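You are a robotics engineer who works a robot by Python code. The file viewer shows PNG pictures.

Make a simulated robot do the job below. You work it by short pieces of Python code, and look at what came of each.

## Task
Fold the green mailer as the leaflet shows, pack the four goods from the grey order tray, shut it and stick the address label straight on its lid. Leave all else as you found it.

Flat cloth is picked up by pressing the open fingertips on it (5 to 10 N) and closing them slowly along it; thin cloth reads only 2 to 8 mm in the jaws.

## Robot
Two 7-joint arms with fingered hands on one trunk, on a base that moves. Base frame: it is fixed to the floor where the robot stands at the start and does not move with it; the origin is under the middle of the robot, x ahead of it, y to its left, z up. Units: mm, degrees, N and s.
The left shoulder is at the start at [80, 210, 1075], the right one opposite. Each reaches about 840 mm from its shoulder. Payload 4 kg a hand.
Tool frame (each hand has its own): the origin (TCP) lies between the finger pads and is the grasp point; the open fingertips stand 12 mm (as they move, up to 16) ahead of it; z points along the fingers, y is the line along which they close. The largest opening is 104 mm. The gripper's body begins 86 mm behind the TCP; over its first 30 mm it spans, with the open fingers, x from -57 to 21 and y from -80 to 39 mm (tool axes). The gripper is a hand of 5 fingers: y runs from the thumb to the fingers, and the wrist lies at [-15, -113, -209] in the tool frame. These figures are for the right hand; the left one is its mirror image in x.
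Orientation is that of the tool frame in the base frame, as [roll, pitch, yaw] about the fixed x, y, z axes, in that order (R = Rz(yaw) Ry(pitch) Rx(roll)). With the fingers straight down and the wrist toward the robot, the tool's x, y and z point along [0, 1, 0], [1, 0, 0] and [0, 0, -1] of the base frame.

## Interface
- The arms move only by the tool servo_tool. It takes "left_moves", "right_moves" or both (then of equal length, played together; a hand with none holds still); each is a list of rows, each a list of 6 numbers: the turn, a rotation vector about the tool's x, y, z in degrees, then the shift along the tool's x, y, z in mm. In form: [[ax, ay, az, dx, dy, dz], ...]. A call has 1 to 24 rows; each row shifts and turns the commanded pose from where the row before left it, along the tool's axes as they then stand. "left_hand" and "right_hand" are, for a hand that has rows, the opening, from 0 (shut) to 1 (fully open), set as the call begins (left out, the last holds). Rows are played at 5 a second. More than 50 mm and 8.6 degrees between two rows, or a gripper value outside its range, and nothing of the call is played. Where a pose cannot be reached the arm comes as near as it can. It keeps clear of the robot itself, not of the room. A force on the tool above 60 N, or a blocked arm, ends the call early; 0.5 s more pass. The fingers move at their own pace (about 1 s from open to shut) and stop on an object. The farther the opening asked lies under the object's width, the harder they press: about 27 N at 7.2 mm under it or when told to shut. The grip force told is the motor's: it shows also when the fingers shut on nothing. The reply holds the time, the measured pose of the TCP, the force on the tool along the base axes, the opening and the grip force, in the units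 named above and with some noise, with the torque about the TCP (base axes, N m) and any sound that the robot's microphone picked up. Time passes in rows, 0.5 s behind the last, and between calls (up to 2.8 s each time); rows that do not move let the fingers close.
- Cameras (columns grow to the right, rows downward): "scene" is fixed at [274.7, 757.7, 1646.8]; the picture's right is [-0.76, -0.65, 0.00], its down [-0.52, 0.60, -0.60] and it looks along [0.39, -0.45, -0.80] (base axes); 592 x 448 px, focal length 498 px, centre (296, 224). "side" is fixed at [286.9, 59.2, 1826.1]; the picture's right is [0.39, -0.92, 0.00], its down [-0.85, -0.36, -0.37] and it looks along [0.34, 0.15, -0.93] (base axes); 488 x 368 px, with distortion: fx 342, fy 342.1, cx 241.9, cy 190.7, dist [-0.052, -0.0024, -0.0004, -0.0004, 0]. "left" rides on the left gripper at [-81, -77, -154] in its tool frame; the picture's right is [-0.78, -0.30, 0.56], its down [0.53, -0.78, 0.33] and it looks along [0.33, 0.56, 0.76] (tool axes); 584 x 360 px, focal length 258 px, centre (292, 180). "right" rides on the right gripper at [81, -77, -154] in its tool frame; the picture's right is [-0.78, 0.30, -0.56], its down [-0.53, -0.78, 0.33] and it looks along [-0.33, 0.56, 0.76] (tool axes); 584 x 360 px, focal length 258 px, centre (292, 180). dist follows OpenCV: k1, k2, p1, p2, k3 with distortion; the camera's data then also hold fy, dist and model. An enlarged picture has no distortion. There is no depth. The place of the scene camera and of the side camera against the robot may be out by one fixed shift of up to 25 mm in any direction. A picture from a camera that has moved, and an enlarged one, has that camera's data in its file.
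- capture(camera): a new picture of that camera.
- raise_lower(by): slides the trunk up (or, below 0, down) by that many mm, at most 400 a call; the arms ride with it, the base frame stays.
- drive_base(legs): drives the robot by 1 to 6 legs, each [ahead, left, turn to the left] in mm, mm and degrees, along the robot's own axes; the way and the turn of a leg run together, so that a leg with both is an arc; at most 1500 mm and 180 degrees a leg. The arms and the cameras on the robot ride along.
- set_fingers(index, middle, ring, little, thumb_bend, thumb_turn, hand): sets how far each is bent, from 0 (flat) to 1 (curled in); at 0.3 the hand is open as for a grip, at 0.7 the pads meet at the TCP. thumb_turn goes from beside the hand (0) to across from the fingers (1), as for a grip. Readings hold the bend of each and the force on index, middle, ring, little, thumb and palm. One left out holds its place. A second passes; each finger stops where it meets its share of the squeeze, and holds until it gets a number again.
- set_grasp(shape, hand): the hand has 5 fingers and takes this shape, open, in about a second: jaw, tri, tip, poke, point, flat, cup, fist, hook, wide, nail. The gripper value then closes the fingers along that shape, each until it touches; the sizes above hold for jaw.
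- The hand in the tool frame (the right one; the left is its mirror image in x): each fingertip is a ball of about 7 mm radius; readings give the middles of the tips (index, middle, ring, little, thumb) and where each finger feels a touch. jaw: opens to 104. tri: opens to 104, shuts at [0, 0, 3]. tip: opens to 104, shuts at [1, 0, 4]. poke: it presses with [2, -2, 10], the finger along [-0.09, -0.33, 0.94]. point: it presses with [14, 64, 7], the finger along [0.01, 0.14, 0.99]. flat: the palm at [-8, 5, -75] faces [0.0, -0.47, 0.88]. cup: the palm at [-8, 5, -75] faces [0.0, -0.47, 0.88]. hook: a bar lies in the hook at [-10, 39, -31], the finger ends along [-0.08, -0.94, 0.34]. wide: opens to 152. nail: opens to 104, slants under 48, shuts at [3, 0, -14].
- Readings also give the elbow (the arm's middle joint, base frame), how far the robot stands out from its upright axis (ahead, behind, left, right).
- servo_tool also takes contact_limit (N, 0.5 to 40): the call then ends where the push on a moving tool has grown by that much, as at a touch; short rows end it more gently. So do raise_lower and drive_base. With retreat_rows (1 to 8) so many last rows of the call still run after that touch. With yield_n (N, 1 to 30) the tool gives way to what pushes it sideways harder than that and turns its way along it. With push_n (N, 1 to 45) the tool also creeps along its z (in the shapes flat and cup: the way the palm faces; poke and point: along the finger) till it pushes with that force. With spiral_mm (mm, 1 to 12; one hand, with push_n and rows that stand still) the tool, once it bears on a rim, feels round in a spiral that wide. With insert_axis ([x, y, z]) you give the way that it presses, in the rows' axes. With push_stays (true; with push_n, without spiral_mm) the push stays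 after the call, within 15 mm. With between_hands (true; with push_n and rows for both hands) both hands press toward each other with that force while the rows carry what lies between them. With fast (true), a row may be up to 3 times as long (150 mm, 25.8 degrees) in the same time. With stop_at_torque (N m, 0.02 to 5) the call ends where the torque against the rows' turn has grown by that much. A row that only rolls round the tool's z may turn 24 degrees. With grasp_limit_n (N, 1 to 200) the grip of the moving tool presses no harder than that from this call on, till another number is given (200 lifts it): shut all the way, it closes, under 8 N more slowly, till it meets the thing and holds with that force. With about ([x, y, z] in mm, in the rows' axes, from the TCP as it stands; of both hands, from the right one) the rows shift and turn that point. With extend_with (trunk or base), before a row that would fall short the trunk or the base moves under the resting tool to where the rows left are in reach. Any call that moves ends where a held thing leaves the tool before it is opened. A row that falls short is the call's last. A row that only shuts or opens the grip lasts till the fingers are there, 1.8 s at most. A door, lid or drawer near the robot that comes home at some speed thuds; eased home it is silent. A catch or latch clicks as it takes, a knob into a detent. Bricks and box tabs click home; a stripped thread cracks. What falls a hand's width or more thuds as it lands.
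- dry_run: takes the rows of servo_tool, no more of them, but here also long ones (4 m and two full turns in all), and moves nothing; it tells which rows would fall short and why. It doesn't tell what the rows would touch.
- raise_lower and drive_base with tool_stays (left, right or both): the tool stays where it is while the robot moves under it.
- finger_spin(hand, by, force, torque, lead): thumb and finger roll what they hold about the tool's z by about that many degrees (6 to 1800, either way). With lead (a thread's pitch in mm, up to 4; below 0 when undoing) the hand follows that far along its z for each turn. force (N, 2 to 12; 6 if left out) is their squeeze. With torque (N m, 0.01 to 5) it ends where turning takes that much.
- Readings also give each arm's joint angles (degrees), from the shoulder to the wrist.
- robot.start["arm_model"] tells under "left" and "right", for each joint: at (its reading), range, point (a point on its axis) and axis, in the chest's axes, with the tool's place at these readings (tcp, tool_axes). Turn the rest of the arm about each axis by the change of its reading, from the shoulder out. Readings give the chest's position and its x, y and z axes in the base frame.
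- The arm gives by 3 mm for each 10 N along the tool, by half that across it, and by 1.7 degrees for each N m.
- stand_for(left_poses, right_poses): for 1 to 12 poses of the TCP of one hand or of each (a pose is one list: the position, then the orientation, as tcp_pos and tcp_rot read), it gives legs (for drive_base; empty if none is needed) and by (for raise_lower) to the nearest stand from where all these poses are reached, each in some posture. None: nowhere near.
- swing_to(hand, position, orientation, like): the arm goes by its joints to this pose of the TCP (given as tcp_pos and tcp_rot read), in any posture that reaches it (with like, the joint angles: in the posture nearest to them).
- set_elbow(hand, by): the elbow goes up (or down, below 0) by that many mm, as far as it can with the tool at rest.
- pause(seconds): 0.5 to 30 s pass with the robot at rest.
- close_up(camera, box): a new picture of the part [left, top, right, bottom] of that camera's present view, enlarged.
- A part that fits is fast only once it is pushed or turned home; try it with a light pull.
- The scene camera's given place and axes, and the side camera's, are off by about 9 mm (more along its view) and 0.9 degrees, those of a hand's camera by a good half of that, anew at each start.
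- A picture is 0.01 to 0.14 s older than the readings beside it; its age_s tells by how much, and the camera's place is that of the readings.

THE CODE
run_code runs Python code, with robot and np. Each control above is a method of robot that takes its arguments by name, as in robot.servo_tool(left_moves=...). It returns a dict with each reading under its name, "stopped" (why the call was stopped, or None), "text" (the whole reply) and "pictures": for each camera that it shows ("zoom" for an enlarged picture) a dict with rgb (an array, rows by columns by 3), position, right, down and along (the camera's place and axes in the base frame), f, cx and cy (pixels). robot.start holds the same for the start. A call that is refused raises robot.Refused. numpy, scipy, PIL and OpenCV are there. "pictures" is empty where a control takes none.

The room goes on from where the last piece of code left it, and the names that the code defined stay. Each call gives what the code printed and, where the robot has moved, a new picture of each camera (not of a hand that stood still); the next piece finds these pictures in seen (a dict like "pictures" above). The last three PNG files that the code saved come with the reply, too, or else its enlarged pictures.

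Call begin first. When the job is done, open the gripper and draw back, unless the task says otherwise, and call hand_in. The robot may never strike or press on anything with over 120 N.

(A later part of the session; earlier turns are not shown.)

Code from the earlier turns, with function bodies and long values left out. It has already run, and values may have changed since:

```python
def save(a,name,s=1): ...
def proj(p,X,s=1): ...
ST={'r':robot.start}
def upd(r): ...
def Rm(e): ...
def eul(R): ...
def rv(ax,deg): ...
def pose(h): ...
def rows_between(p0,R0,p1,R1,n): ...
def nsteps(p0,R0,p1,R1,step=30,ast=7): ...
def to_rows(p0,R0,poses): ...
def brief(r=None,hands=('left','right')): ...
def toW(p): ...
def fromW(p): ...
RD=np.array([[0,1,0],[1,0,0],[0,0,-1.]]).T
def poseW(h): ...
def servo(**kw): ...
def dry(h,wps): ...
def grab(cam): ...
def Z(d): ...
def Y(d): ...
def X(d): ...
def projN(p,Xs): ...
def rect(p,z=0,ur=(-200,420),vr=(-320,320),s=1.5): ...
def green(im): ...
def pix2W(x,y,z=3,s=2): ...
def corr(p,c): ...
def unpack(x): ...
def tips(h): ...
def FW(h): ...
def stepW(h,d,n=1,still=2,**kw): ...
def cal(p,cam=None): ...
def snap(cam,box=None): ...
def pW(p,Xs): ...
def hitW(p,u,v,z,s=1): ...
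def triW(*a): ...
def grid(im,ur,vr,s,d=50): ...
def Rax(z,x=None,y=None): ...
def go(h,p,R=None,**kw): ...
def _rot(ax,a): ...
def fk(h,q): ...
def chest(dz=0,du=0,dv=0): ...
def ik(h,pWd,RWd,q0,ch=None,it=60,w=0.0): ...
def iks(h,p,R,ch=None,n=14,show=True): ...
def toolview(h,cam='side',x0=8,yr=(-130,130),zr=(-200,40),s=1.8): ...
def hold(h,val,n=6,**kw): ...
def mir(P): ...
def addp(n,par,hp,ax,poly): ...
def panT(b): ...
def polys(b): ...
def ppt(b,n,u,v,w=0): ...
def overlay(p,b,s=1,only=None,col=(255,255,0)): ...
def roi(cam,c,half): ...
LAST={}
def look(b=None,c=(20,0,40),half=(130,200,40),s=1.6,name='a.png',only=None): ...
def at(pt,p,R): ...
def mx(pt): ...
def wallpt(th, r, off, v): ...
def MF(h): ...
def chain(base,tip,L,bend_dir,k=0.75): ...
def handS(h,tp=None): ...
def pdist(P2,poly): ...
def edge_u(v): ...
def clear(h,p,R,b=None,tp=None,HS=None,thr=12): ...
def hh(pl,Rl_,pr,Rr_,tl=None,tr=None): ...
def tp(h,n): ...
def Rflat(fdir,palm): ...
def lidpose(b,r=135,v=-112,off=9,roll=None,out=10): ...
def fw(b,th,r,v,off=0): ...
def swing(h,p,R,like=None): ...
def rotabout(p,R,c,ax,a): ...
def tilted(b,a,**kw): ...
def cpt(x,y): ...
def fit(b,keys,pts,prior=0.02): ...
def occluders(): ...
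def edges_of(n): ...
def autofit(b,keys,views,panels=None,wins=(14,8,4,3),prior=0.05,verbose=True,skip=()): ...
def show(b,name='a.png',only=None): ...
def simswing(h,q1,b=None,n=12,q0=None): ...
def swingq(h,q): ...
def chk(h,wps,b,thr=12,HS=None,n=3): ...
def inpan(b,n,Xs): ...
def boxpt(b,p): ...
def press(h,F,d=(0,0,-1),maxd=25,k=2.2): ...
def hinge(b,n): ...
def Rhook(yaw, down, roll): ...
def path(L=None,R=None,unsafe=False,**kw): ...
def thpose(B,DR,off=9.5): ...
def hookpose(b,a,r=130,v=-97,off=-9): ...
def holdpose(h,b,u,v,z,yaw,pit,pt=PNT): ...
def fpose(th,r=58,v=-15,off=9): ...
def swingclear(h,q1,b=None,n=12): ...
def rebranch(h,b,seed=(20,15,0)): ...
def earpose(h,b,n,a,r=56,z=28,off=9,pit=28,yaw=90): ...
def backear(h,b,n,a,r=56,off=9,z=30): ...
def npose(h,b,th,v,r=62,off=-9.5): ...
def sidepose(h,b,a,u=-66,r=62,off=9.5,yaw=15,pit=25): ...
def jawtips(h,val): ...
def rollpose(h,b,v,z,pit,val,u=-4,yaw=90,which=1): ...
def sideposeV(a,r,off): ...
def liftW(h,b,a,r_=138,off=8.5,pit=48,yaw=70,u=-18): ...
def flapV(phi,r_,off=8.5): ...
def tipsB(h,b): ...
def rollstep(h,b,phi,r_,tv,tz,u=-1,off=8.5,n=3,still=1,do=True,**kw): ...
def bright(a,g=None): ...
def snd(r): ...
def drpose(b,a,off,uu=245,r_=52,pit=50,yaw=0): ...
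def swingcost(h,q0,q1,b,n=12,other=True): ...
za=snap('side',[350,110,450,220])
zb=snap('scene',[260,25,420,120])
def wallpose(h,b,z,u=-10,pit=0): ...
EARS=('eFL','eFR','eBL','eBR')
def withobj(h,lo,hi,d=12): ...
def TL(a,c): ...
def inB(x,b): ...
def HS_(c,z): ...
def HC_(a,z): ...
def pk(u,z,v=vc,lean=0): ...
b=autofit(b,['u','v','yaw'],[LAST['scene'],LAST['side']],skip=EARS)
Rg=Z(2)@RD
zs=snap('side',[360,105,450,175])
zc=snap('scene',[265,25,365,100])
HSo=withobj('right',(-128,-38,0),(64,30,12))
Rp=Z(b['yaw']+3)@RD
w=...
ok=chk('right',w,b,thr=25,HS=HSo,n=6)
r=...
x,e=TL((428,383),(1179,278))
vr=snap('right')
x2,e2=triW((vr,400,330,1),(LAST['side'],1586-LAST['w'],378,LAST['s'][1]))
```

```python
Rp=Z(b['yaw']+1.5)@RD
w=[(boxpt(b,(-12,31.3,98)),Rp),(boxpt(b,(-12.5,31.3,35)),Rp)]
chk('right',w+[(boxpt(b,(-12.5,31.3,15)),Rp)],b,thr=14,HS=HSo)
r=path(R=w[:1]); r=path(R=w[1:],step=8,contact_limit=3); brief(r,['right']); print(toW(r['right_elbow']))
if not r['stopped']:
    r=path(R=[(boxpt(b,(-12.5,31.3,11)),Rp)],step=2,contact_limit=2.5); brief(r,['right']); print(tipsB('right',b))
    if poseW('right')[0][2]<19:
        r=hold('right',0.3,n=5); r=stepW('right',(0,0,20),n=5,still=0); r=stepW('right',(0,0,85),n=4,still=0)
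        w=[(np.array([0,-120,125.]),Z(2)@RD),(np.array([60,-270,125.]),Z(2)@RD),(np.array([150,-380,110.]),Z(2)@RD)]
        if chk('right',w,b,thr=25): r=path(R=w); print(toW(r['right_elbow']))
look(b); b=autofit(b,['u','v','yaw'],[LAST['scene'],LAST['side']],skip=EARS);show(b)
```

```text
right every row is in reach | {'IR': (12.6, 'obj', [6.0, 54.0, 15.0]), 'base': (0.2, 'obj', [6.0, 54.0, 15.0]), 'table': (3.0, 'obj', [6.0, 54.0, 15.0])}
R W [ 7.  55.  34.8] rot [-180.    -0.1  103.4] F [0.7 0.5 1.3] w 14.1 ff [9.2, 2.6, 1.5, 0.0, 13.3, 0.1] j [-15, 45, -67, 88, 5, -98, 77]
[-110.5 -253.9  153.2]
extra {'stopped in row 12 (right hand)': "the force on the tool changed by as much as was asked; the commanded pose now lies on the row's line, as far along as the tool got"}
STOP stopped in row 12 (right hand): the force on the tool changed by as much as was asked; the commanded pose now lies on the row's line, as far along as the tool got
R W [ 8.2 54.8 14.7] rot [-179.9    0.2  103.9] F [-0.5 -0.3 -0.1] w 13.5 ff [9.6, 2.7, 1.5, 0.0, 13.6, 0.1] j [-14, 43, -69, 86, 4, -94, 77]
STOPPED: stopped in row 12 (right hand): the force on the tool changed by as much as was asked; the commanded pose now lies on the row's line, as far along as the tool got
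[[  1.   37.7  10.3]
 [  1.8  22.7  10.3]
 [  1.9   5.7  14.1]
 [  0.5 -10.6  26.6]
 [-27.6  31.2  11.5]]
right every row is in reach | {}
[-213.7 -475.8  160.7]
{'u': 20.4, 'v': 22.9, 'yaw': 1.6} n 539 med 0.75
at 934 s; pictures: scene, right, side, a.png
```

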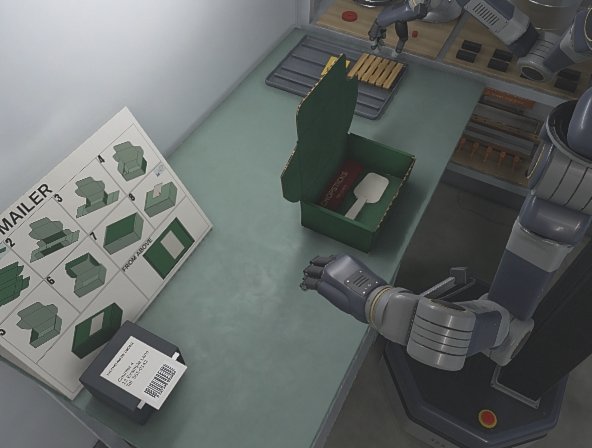

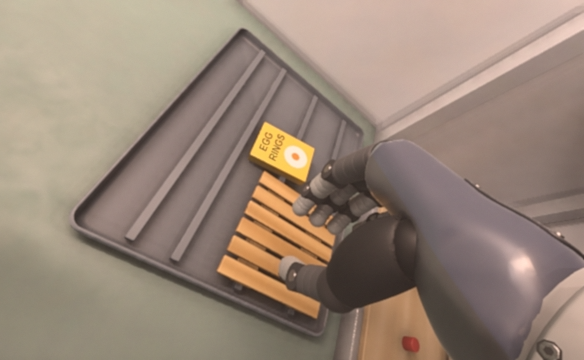

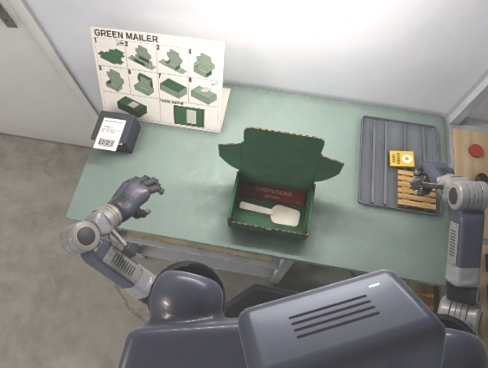

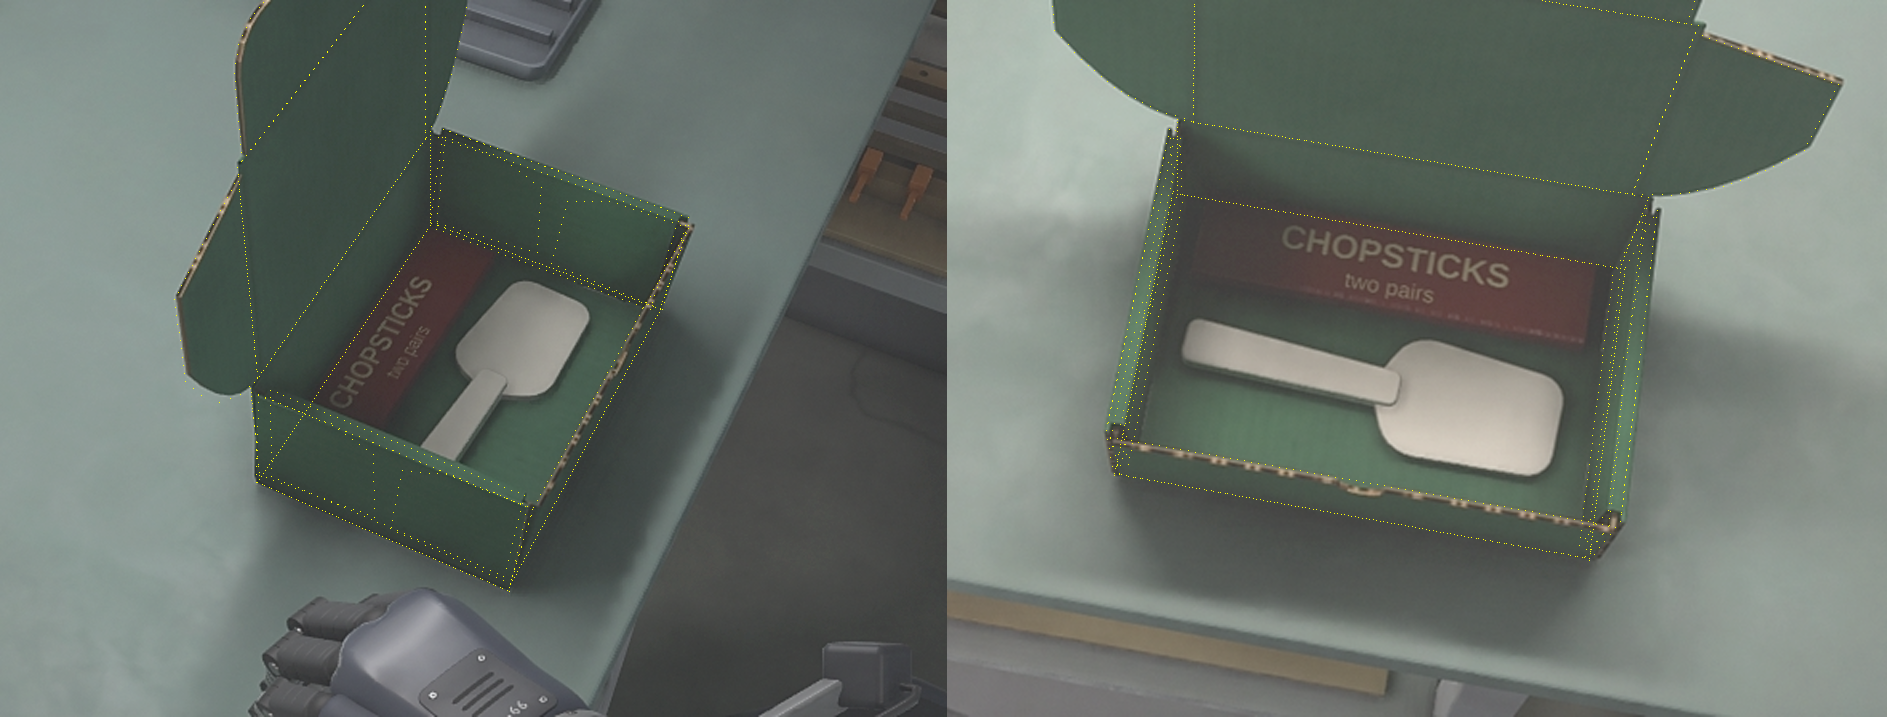

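```python
r=upd(robot.set_elbow(hand='right',by=-35)); print(toW(r['right_elbow']),r['right_joint angles'])
r=upd(robot.set_grasp(shape='wide',hand='right'))
for val in (0.75,0.8,1.0,0.9):
    r=hold('right',val,n=5); print(val,r['right_gripper_width'],r['right_fingertips'])
print(toW(r['right_elbow']))
vr=snap('right',[170,110,400,350]); save(vr['rgb'],'b.png',2)
ur=(85,320);vv=(-525,-315);s=3
save(np.hstack([grid(rect(p,20,ur,vv,s),ur,vv,s,20) for p in (vr,za,zb)]),'a.png')
```

```text
[-201.5 -417.2  129.1] [45.0, 37.9, -36.2, 96.9, 27.1, -88.8, -0.3]
0.75 114.8 [[5.6, 62.9, -0.5], [-11.1, 64.3, 1.4], [-26.2, 65.6, -2.0], [-42.8, 62.3, -22.7], [0.1, -65.1, -1.9]]
0.8 121.2 [[6.0, 66.9, -2.0], [-11.7, 68.8, -1.2], [-27.0, 67.9, -5.1], [-43.2, 65.6, -25.7], [0.5, -67.7, -3.0]]
1.0 151.1 [[6.3, 82.6, -14.0], [-11.2, 83.4, -12.9], [-26.5, 84.2, -17.9], [-45.4, 76.7, -36.6], [0.7, -83.2, -15.4]]
0.9 137.2 [[5.2, 75.5, -7.9], [-11.4, 75.1, -6.3], [-27.0, 75.6, -10.1], [-43.8, 72.1, -30.5], [0.2, -77.0, -7.4]]
[-200.6 -422.8  129.7]
at 943 s; pictures: scene, right, side, b.png, a.png
```

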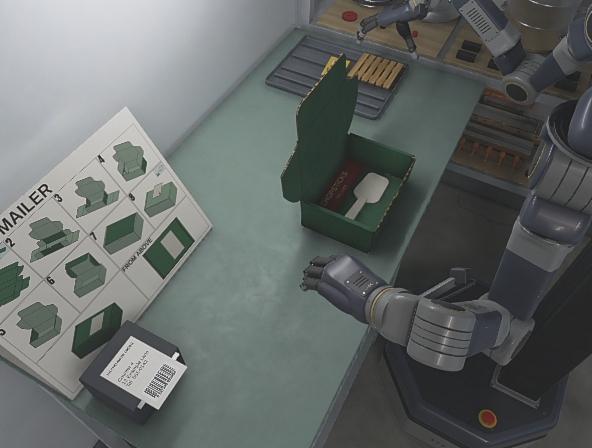

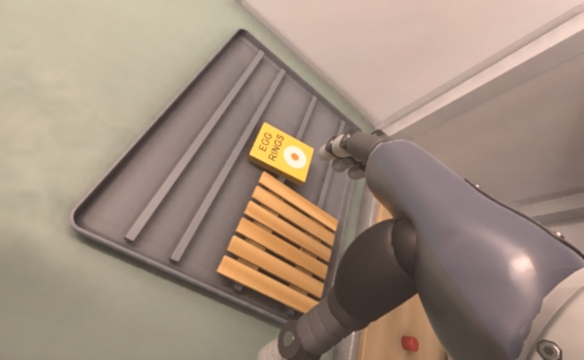

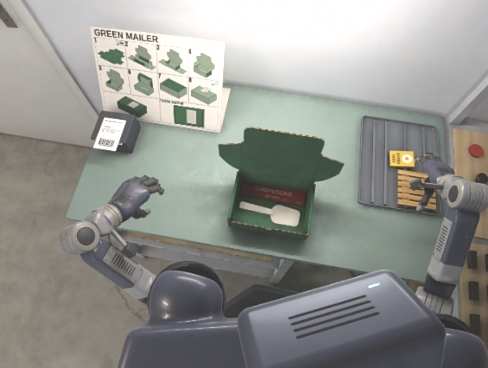

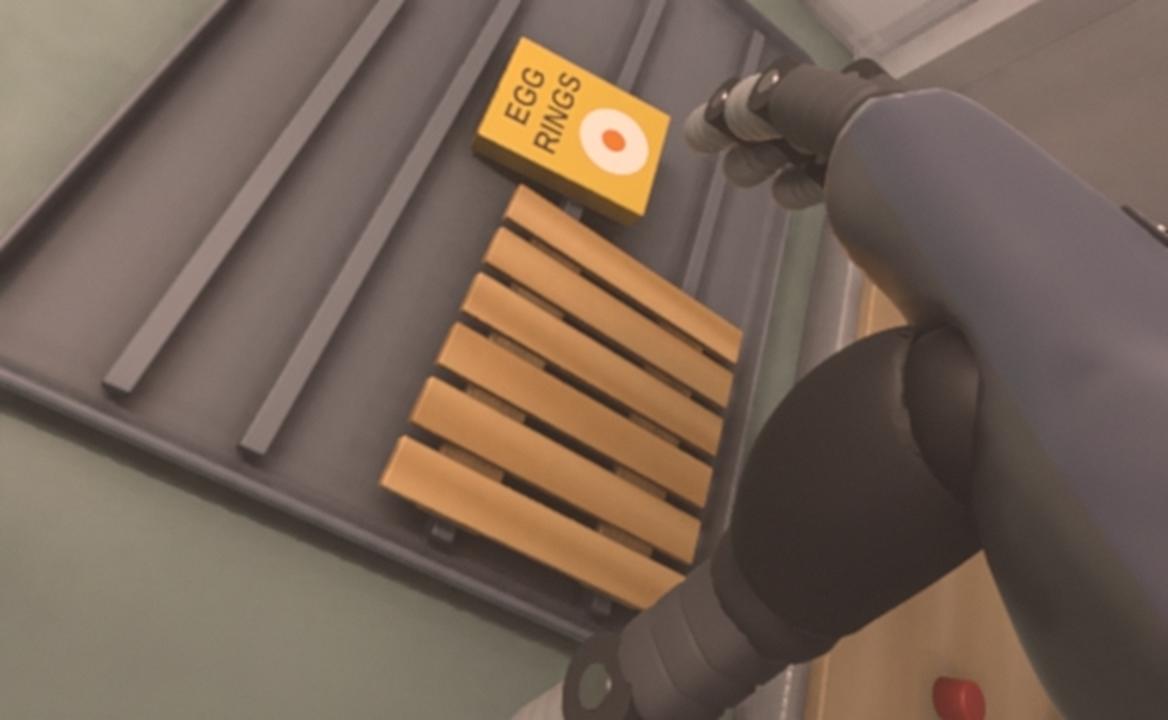

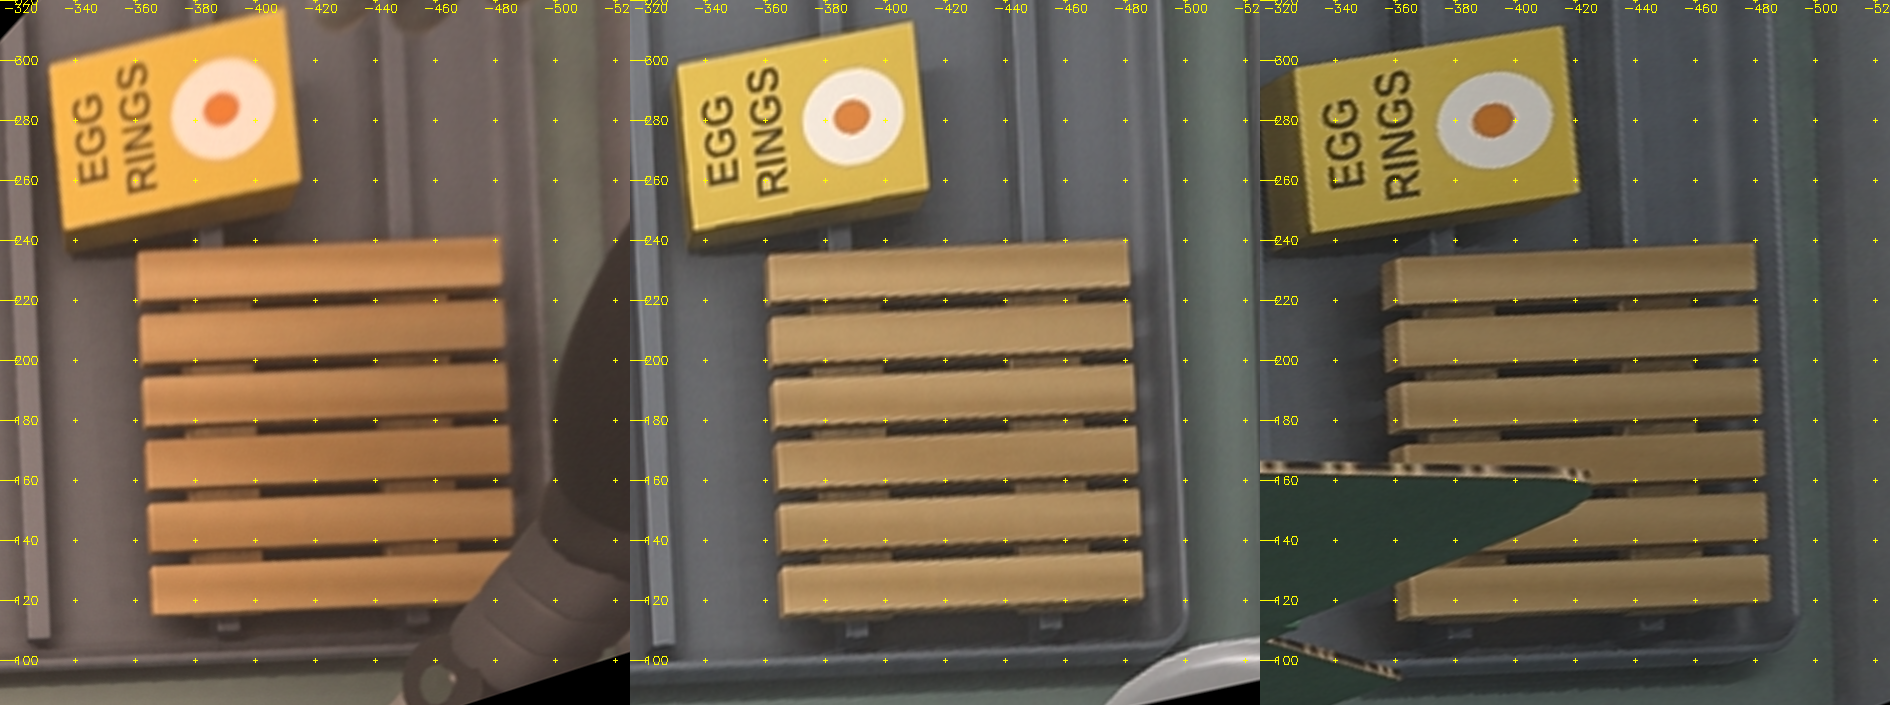

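```python
Rg=Z(2.3)@Y(0.5)@RD
r=hold('right',0.86,n=4); print(r['right_gripper_width'],r['right_fingertips'])
w=[(np.array([181,-430,70.]),Rg),(np.array([181,-430,32.]),Rg)]
if chk('right',w,b,thr=30):
    r=path(R=w); print(poseW('right')[0],toW(r['right_elbow']))
    r=path(R=[(np.array([181,-430,16.]),Rg)],step=2,contact_limit=2.5); print(poseW('right')[0],tips('right').round(1),FW('right'),r['right_finger forces'])
vr=snap('right',[150,90,420,360]); save(vr['rgb'],'b.png',2)
zc=snap('scene',[330,35,430,110]); save(bright(zc['rgb'],1.5),'c.png',2)
```

```text
130.5 [[6.4, 72.1, -5.9], [-11.1, 72.4, -3.9], [-26.6, 72.8, -8.0], [-43.7, 68.1, -28.7], [-0.1, -73.0, -6.2]]
right every row is in reach | {'shelf': (32.6, 'wrist', [181.0, -430.0, 70.0]), 'tray': (8.0, 'mid3', [181.0, -430.0, 32.0]), 'table': (28.0, 'mid3', [181.0, -430.0, 32.0])}
[ 183.2 -429.3   32.1] [-207.  -413.6  125.3]
[ 180.4 -429.6   15.3] [[ 252.3 -420.4   20.4]
 [ 253.3 -437.9   18.5]
 [ 254.3 -453.4   22.6]
 [ 250.5 -470.6   43.4]
 [ 107.6 -432.5   22.3]] [0.6 0.3 0. ] [0.0, 0.0, 0.0, 0.0, 0.0, 0.0]
at 949 s; pictures: scene, right, side, b.png, c.png
```

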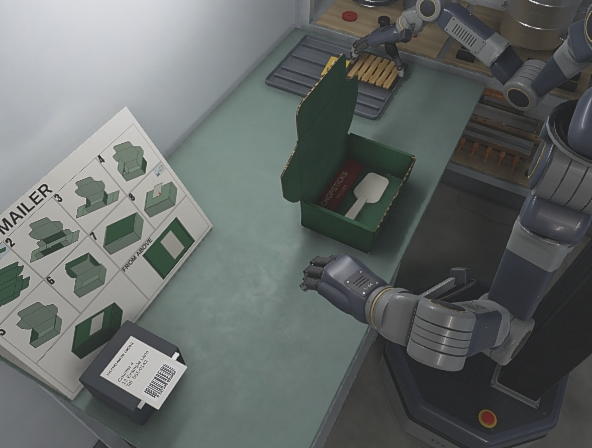

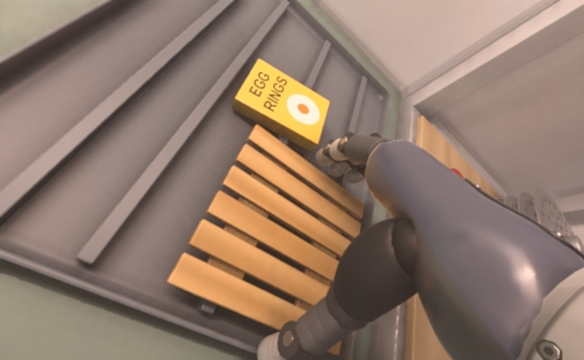

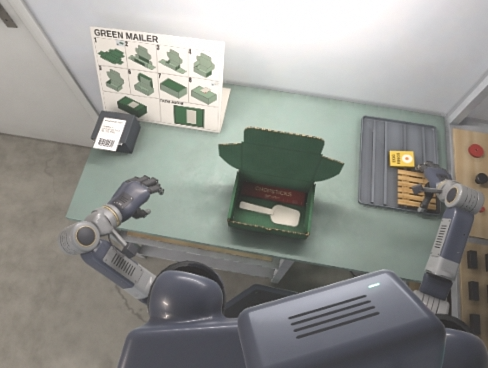

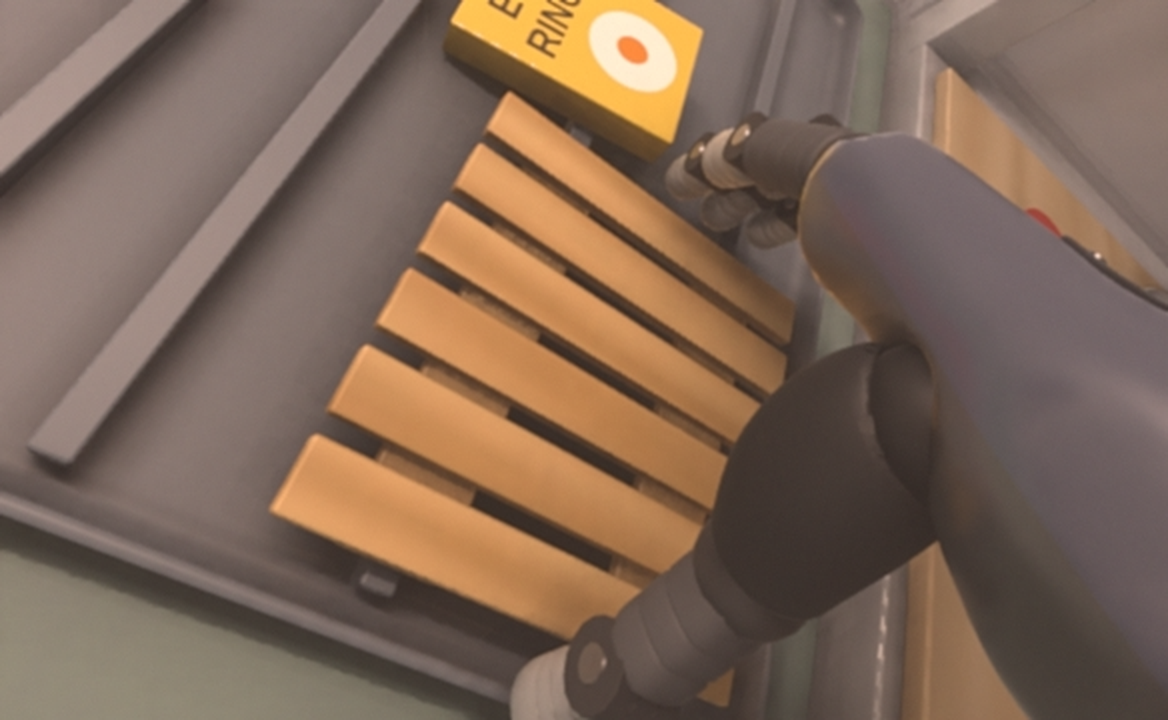

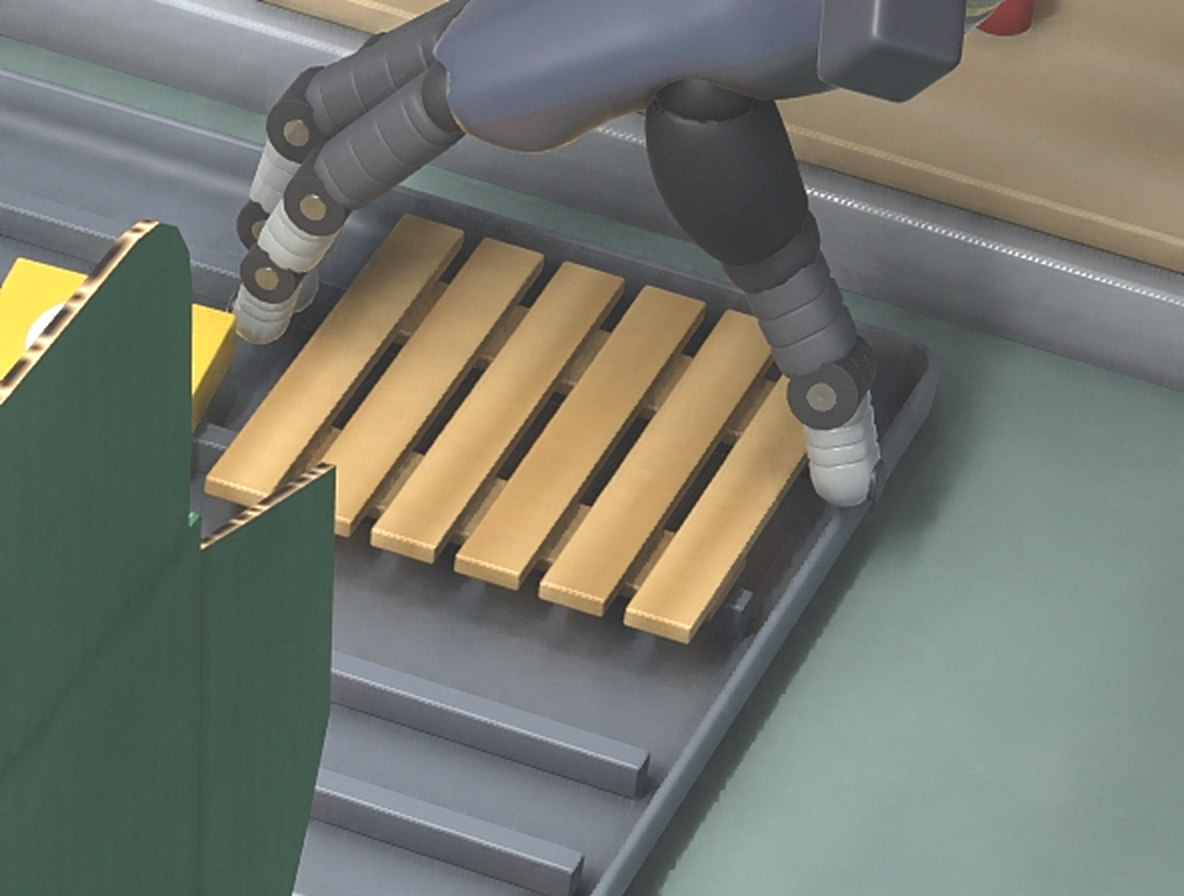

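```python
r=stepW('right',(1.5,0,0),n=1,still=0)
r=hold('right',0.6,n=7,grasp_limit_n=15); brief(r,['right']); print(r.get('right_touch'),tips('right').round(1))
r=stepW('right',(0,0,20),n=6,still=3); brief(r,['right']); print(MF('right'),r.get('right_touch'))
vr=snap('right',[150,90,420,360]); save(vr['rgb'],'b.png',2)
zc=snap('scene',[330,35,430,110]); save(bright(zc['rgb'],1.5),'c.png',2)
```

```text
R W [ 182.1 -428.9   18.1] rot [-179.    0.  103.] F [ 0.3 -0.7  3.6] w 108.6 ff [9.4, 4.9, 2.0, 0.0, 16.9, 0.1] j [45, 36, -35, 78, 28, -72, -11]
[[6.0, 58.8, -2.3], [-10.5, 58.5, 0.9], [-26.9, 58.5, -2.9], None, [0.3, -61.0, -0.7]] [[ 246.  -419.9   16.9]
 [ 246.3 -437.1   15.7]
 [ 247.4 -453.7   19.1]
 [ 239.1 -469.6   35.5]
 [ 115.7 -431.3   20.6]]
extra {'stopped in row 8 (right hand)': 'the held thing left the tool; the commanded pose is now the measured one'}
R W [ 181.8 -430.1   35.2] rot [-179.4    0.1  103. ] F [-0.   0.5  0.4] w 93.7 ff [0.0, 0.0, 0.0, 0.1, 0.1, 0.1] j [45, 37, -35, 80, 28, -74, -10]
STOPPED: stopped in row 8 (right hand): the held thing left the tool; the commanded pose is now the measured one
[ 0.4 -0.6  0.4] None
at 953 s; pictures: scene, right, side, b.png, c.png
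```

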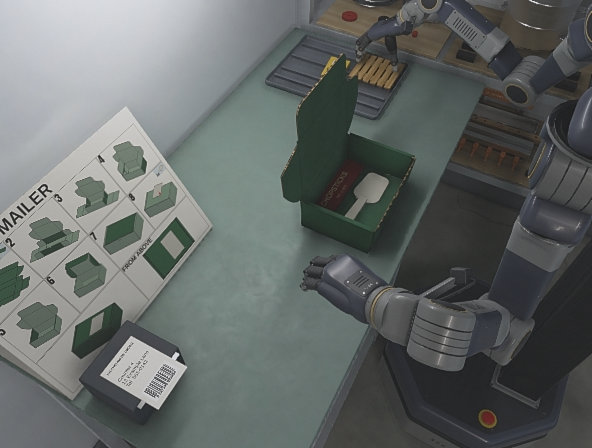

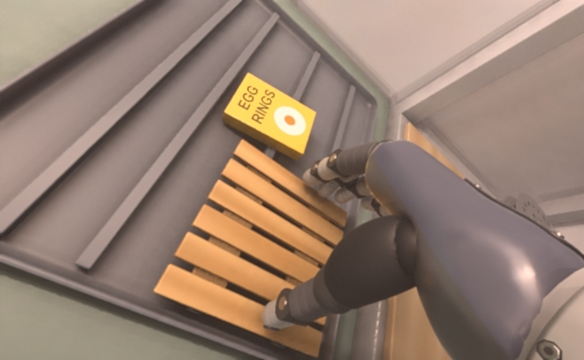

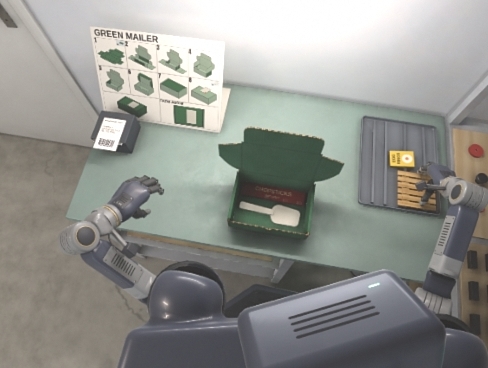

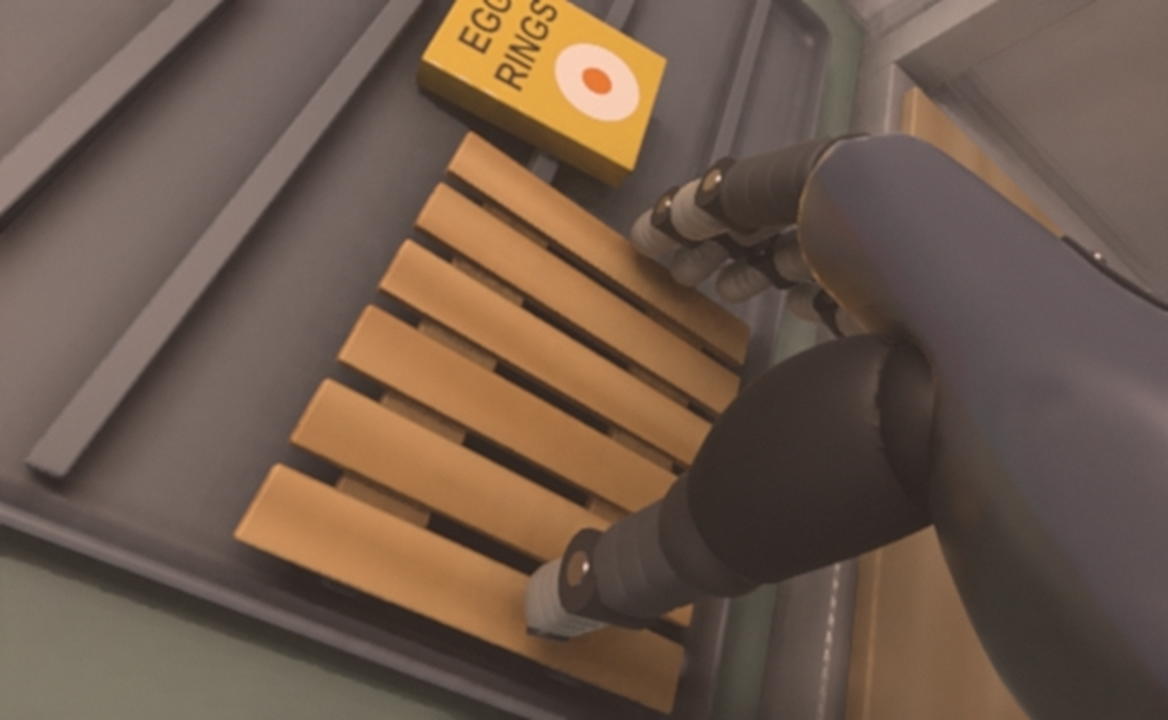

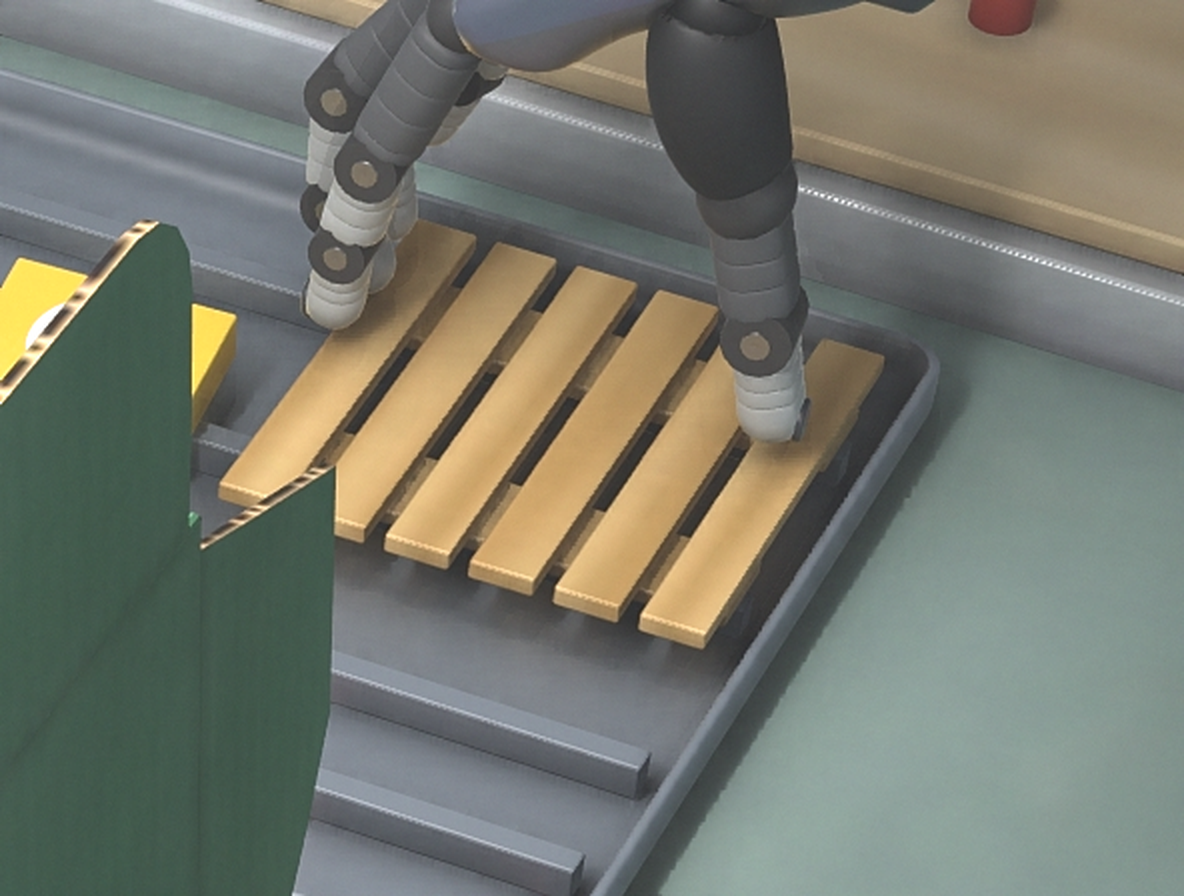

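```python
r=stepW('right',(0,0,6),n=2,still=0); r=hold('right',0.87,n=5); T=np.array(r['right_fingertips']); print(T)
Rg=Z(2.3)@Y(-0.8)@RD
def thp(u,z,v=-433.5): return at(T[4],(u,v,z),Rg)
r=path(R=[thp(104,32)],step=8); r=path(R=[thp(104.5,24)],step=2,contact_limit=3); print(tips('right').round(1),FW('right'),r['right_finger forces'])
for u,z in ((108,23),(111,21.5),(113.5,19),(116,17)):
    r=path(R=[thp(u,z)],step=1.5); print(tips('right')[[1,4]].round(1).tolist(),FW('right'),r['right_finger forces'])
    if np.linalg.norm(FW('right'))>7: break
vr=snap('right',[150,90,420,360]); save(vr['rgb'],'b.png',2)
zc=snap('scene',[330,35,430,110]); save(bright(zc['rgb'],1.5),'c.png',2)
```

```text
[[  6.1  72.9  -6.6]
 [-11.1  73.   -5.1]
 [-27.5  74.5  -9. ]
 [-41.8  66.4 -25.5]
 [ -0.2 -74.2  -7.2]]
[[ 251.8 -421.8   25.1]
 [ 252.6 -439.    23.6]
 [ 254.7 -455.3   27.4]
 [ 248.1 -471.7   44.5]
 [ 105.1 -434.    23.7]] [-0.6  0.5  0.3] [0.1, 0.0, 0.1, 0.0, 0.1, 0.1]
[[256.1, -439.4, 22.4], [108.5, -434.4, 22.2]] [ 0.2  0.2 -0.2] [0.1, 0.0, 0.0, 0.0, 0.3, 0.0]
[[258.5, -438.4, 23.5], [111.0, -433.2, 23.0]] [ 0.2 -0.6 -0.8] [0.0, 0.0, 0.0, 0.1, 0.1, 0.0]
[[261.5, -438.1, 20.0], [113.9, -432.9, 20.9]] [-0.6  0.2  2.4] [0.1, 0.0, 0.1, 0.1, 3.2, 0.0]
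[[262.0, -438.9, 15.6], [113.5, -432.7, 18.4]] [-3.3  0.5  7.9] [0.1, 0.0, 0.0, 0.1, 8.0, 0.1]
at 962 s; pictures: scene, right, side, b.png, c.png
```

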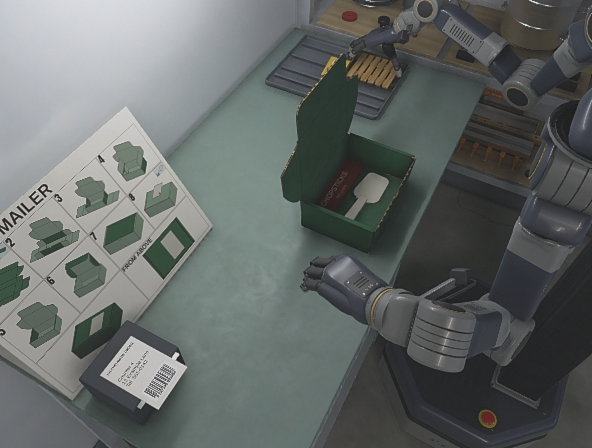

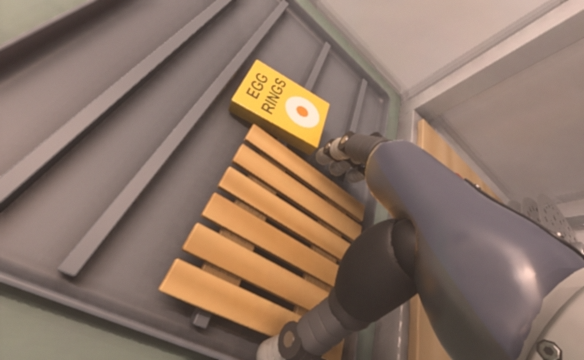

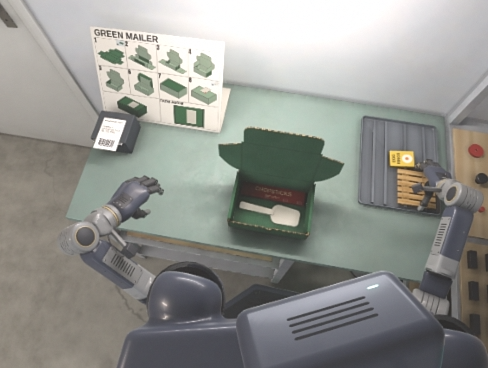

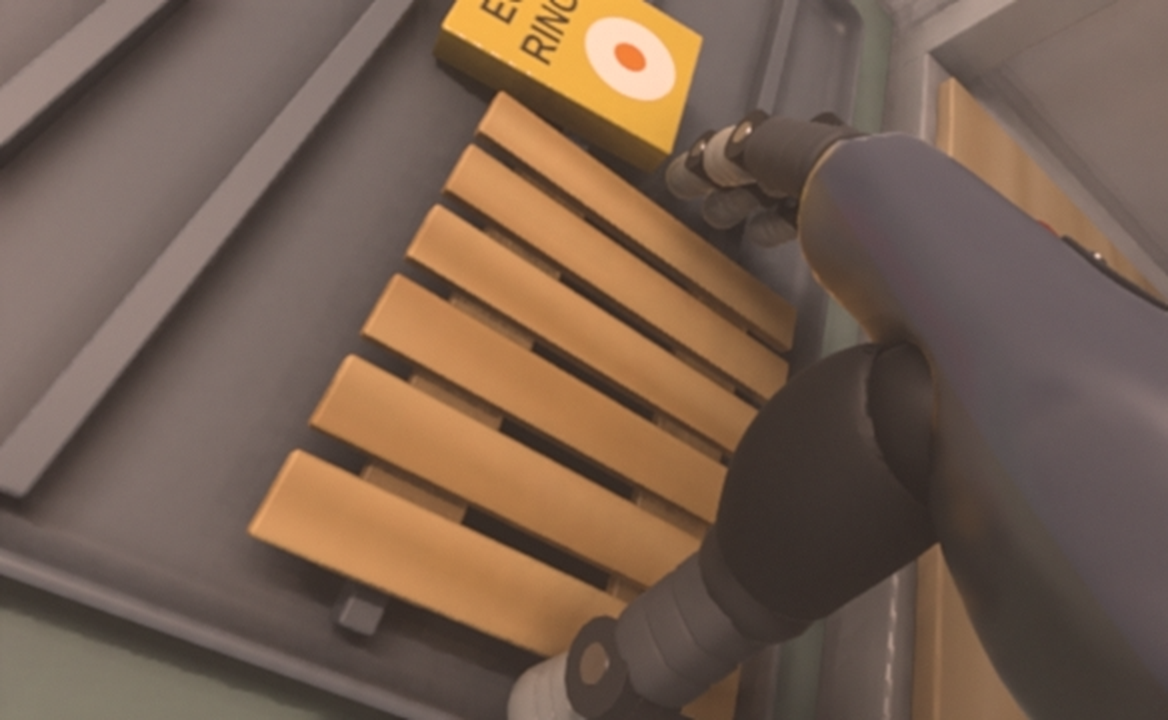

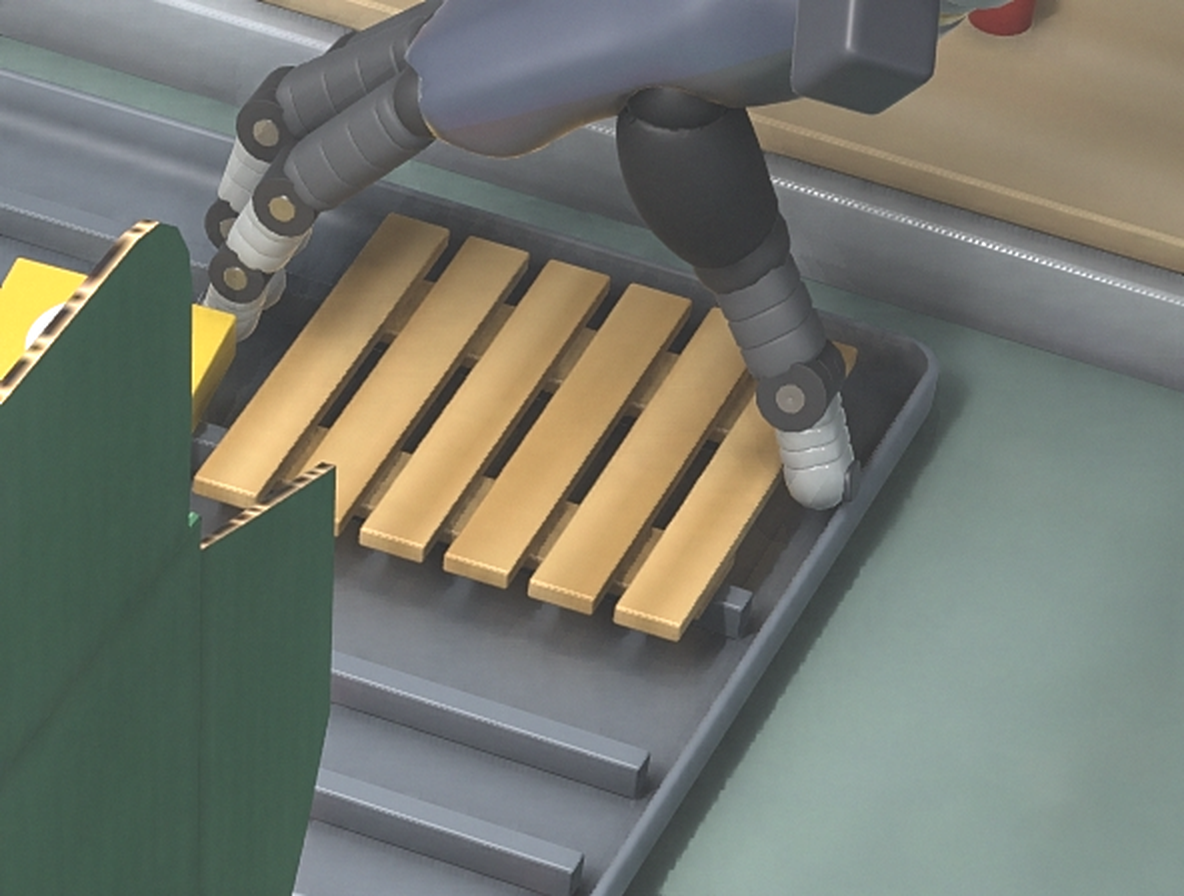

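```python
r=stepW('right',(-1.5,0,5),n=3,still=2); print(tips('right')[[1,4]].round(1).tolist(),MF('right'),r['right_finger forces'])
t=tips('right')[4]
r=stepW('right',(118-t[0],0,20.5-t[2]),n=5,still=2); print(tips('right')[[1,4]].round(1).tolist(),MF('right'),r['right_finger forces'])
r=stepW('right',(-3,0,0),n=2,still=1); t=tips('right')[4]
r=stepW('right',(0,0,16-t[2]),n=4,still=2,contact_limit=3); print(tips('right').round(1).tolist(),FW('right'),r['right_finger forces'])
zc=snap('scene',[330,35,430,110]); save(bright(zc['rgb'],1.5),'c.png',2)
```

```text
[[261.5, -440.4, 18.6], [115.5, -436.7, 19.5]] [-0.3  0.6  1.9] [0.1, 0.0, 0.0, 0.0, 2.0, 0.0]
[[263.0, -439.0, 21.6], [115.7, -434.0, 21.6]] [-0.3  0.1  0.2] [0.1, 0.0, 0.0, 0.0, 0.0, 0.1]
extra {'stopped in row 3 (right hand)': "the force on the tool changed by as much as was asked; the commanded pose now lies on the row's line, as far along as the tool got"}
[[260.3, -421.9, 20.5], [261.2, -439.1, 19.0], [263.4, -455.4, 22.9], [257.7, -471.7, 41.8], [113.9, -434.0, 19.2]] [-0.3 -0.7  0.7] [0.0, 0.0, 0.1, 0.0, 0.6, 0.0]
at 967 s; pictures: scene, side, c.png
```

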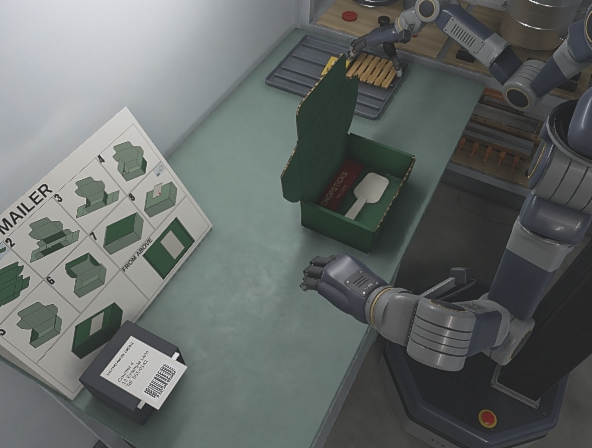

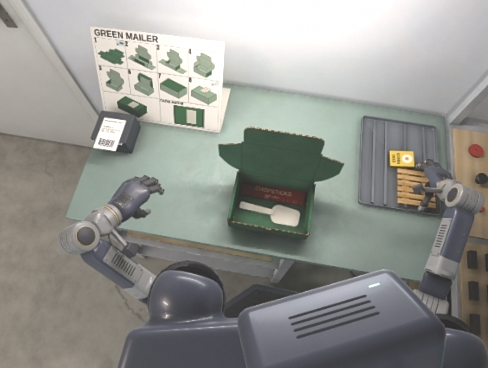

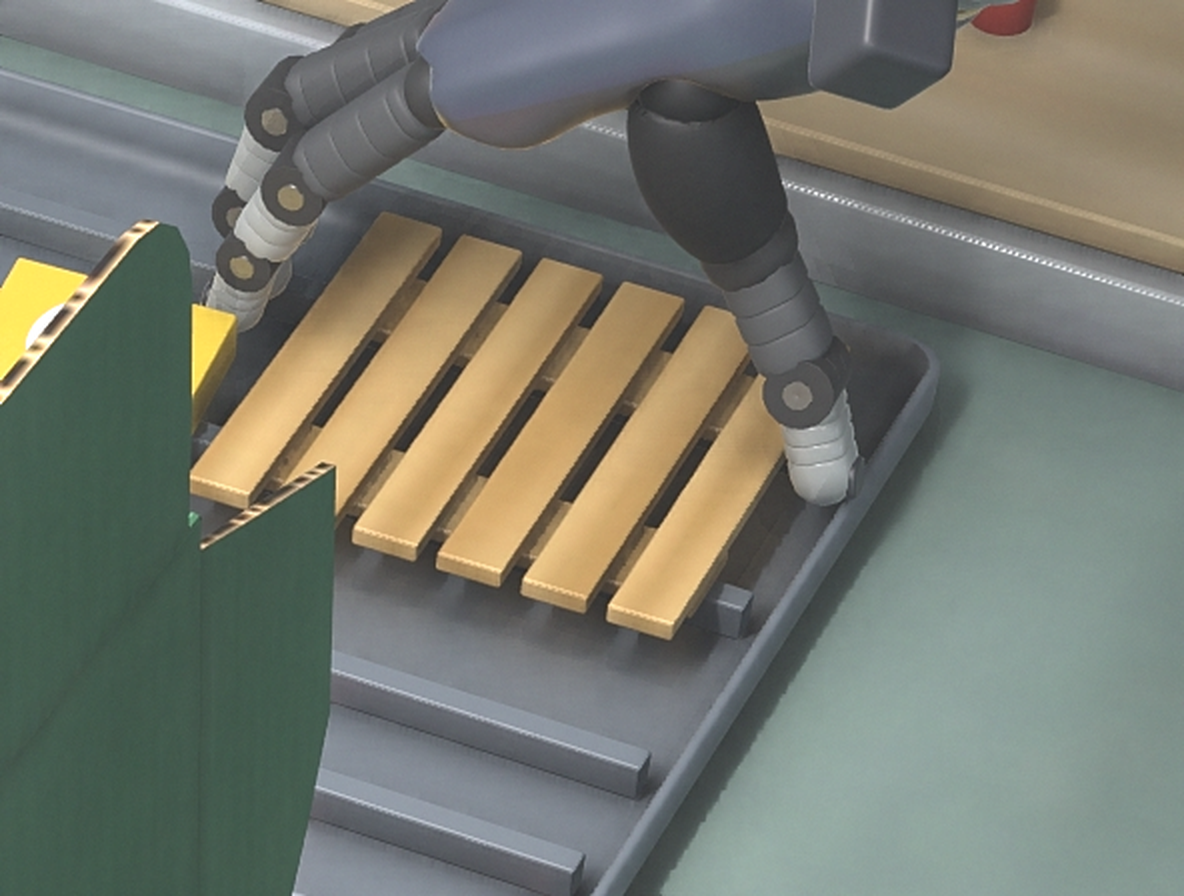

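```python
def touchW(h):
    t=ST['r'].get(h+'_touch'); p,R=poseW(h)
    return None if t is None else [None if x is None else (p+R@np.array(x)).round(1).tolist() for x in t]
r=stepW('right',(0,0,-1.2),n=1,still=3); print(tips('right')[4].round(1),MF('right'),r['right_finger forces'],touchW('right'),r.get('right_touch'),r['right_fingertips'][4])
r=upd(robot.pause(seconds=0.5)); print(tips('right')[4].round(1),MF('right'),touchW('right'))
```

```text
[ 113.9 -433.6   20.1] [ 1.4 -0.1  2.7] [0.0, 0.1, 0.0, 0.0, 2.7, 0.1] [None, None, None, None, [107.1, -438.8, 14.5]] [None, None, None, None, [-4.3, -80.0, -1.5]] [0.5, -72.9, -7.1]
[ 114.  -433.8   20.2] [-0.5 -0.5  2.8] [None, None, None, None, [107.2, -438.2, 15.0]]
at 968 s; pictures: scene, side
```

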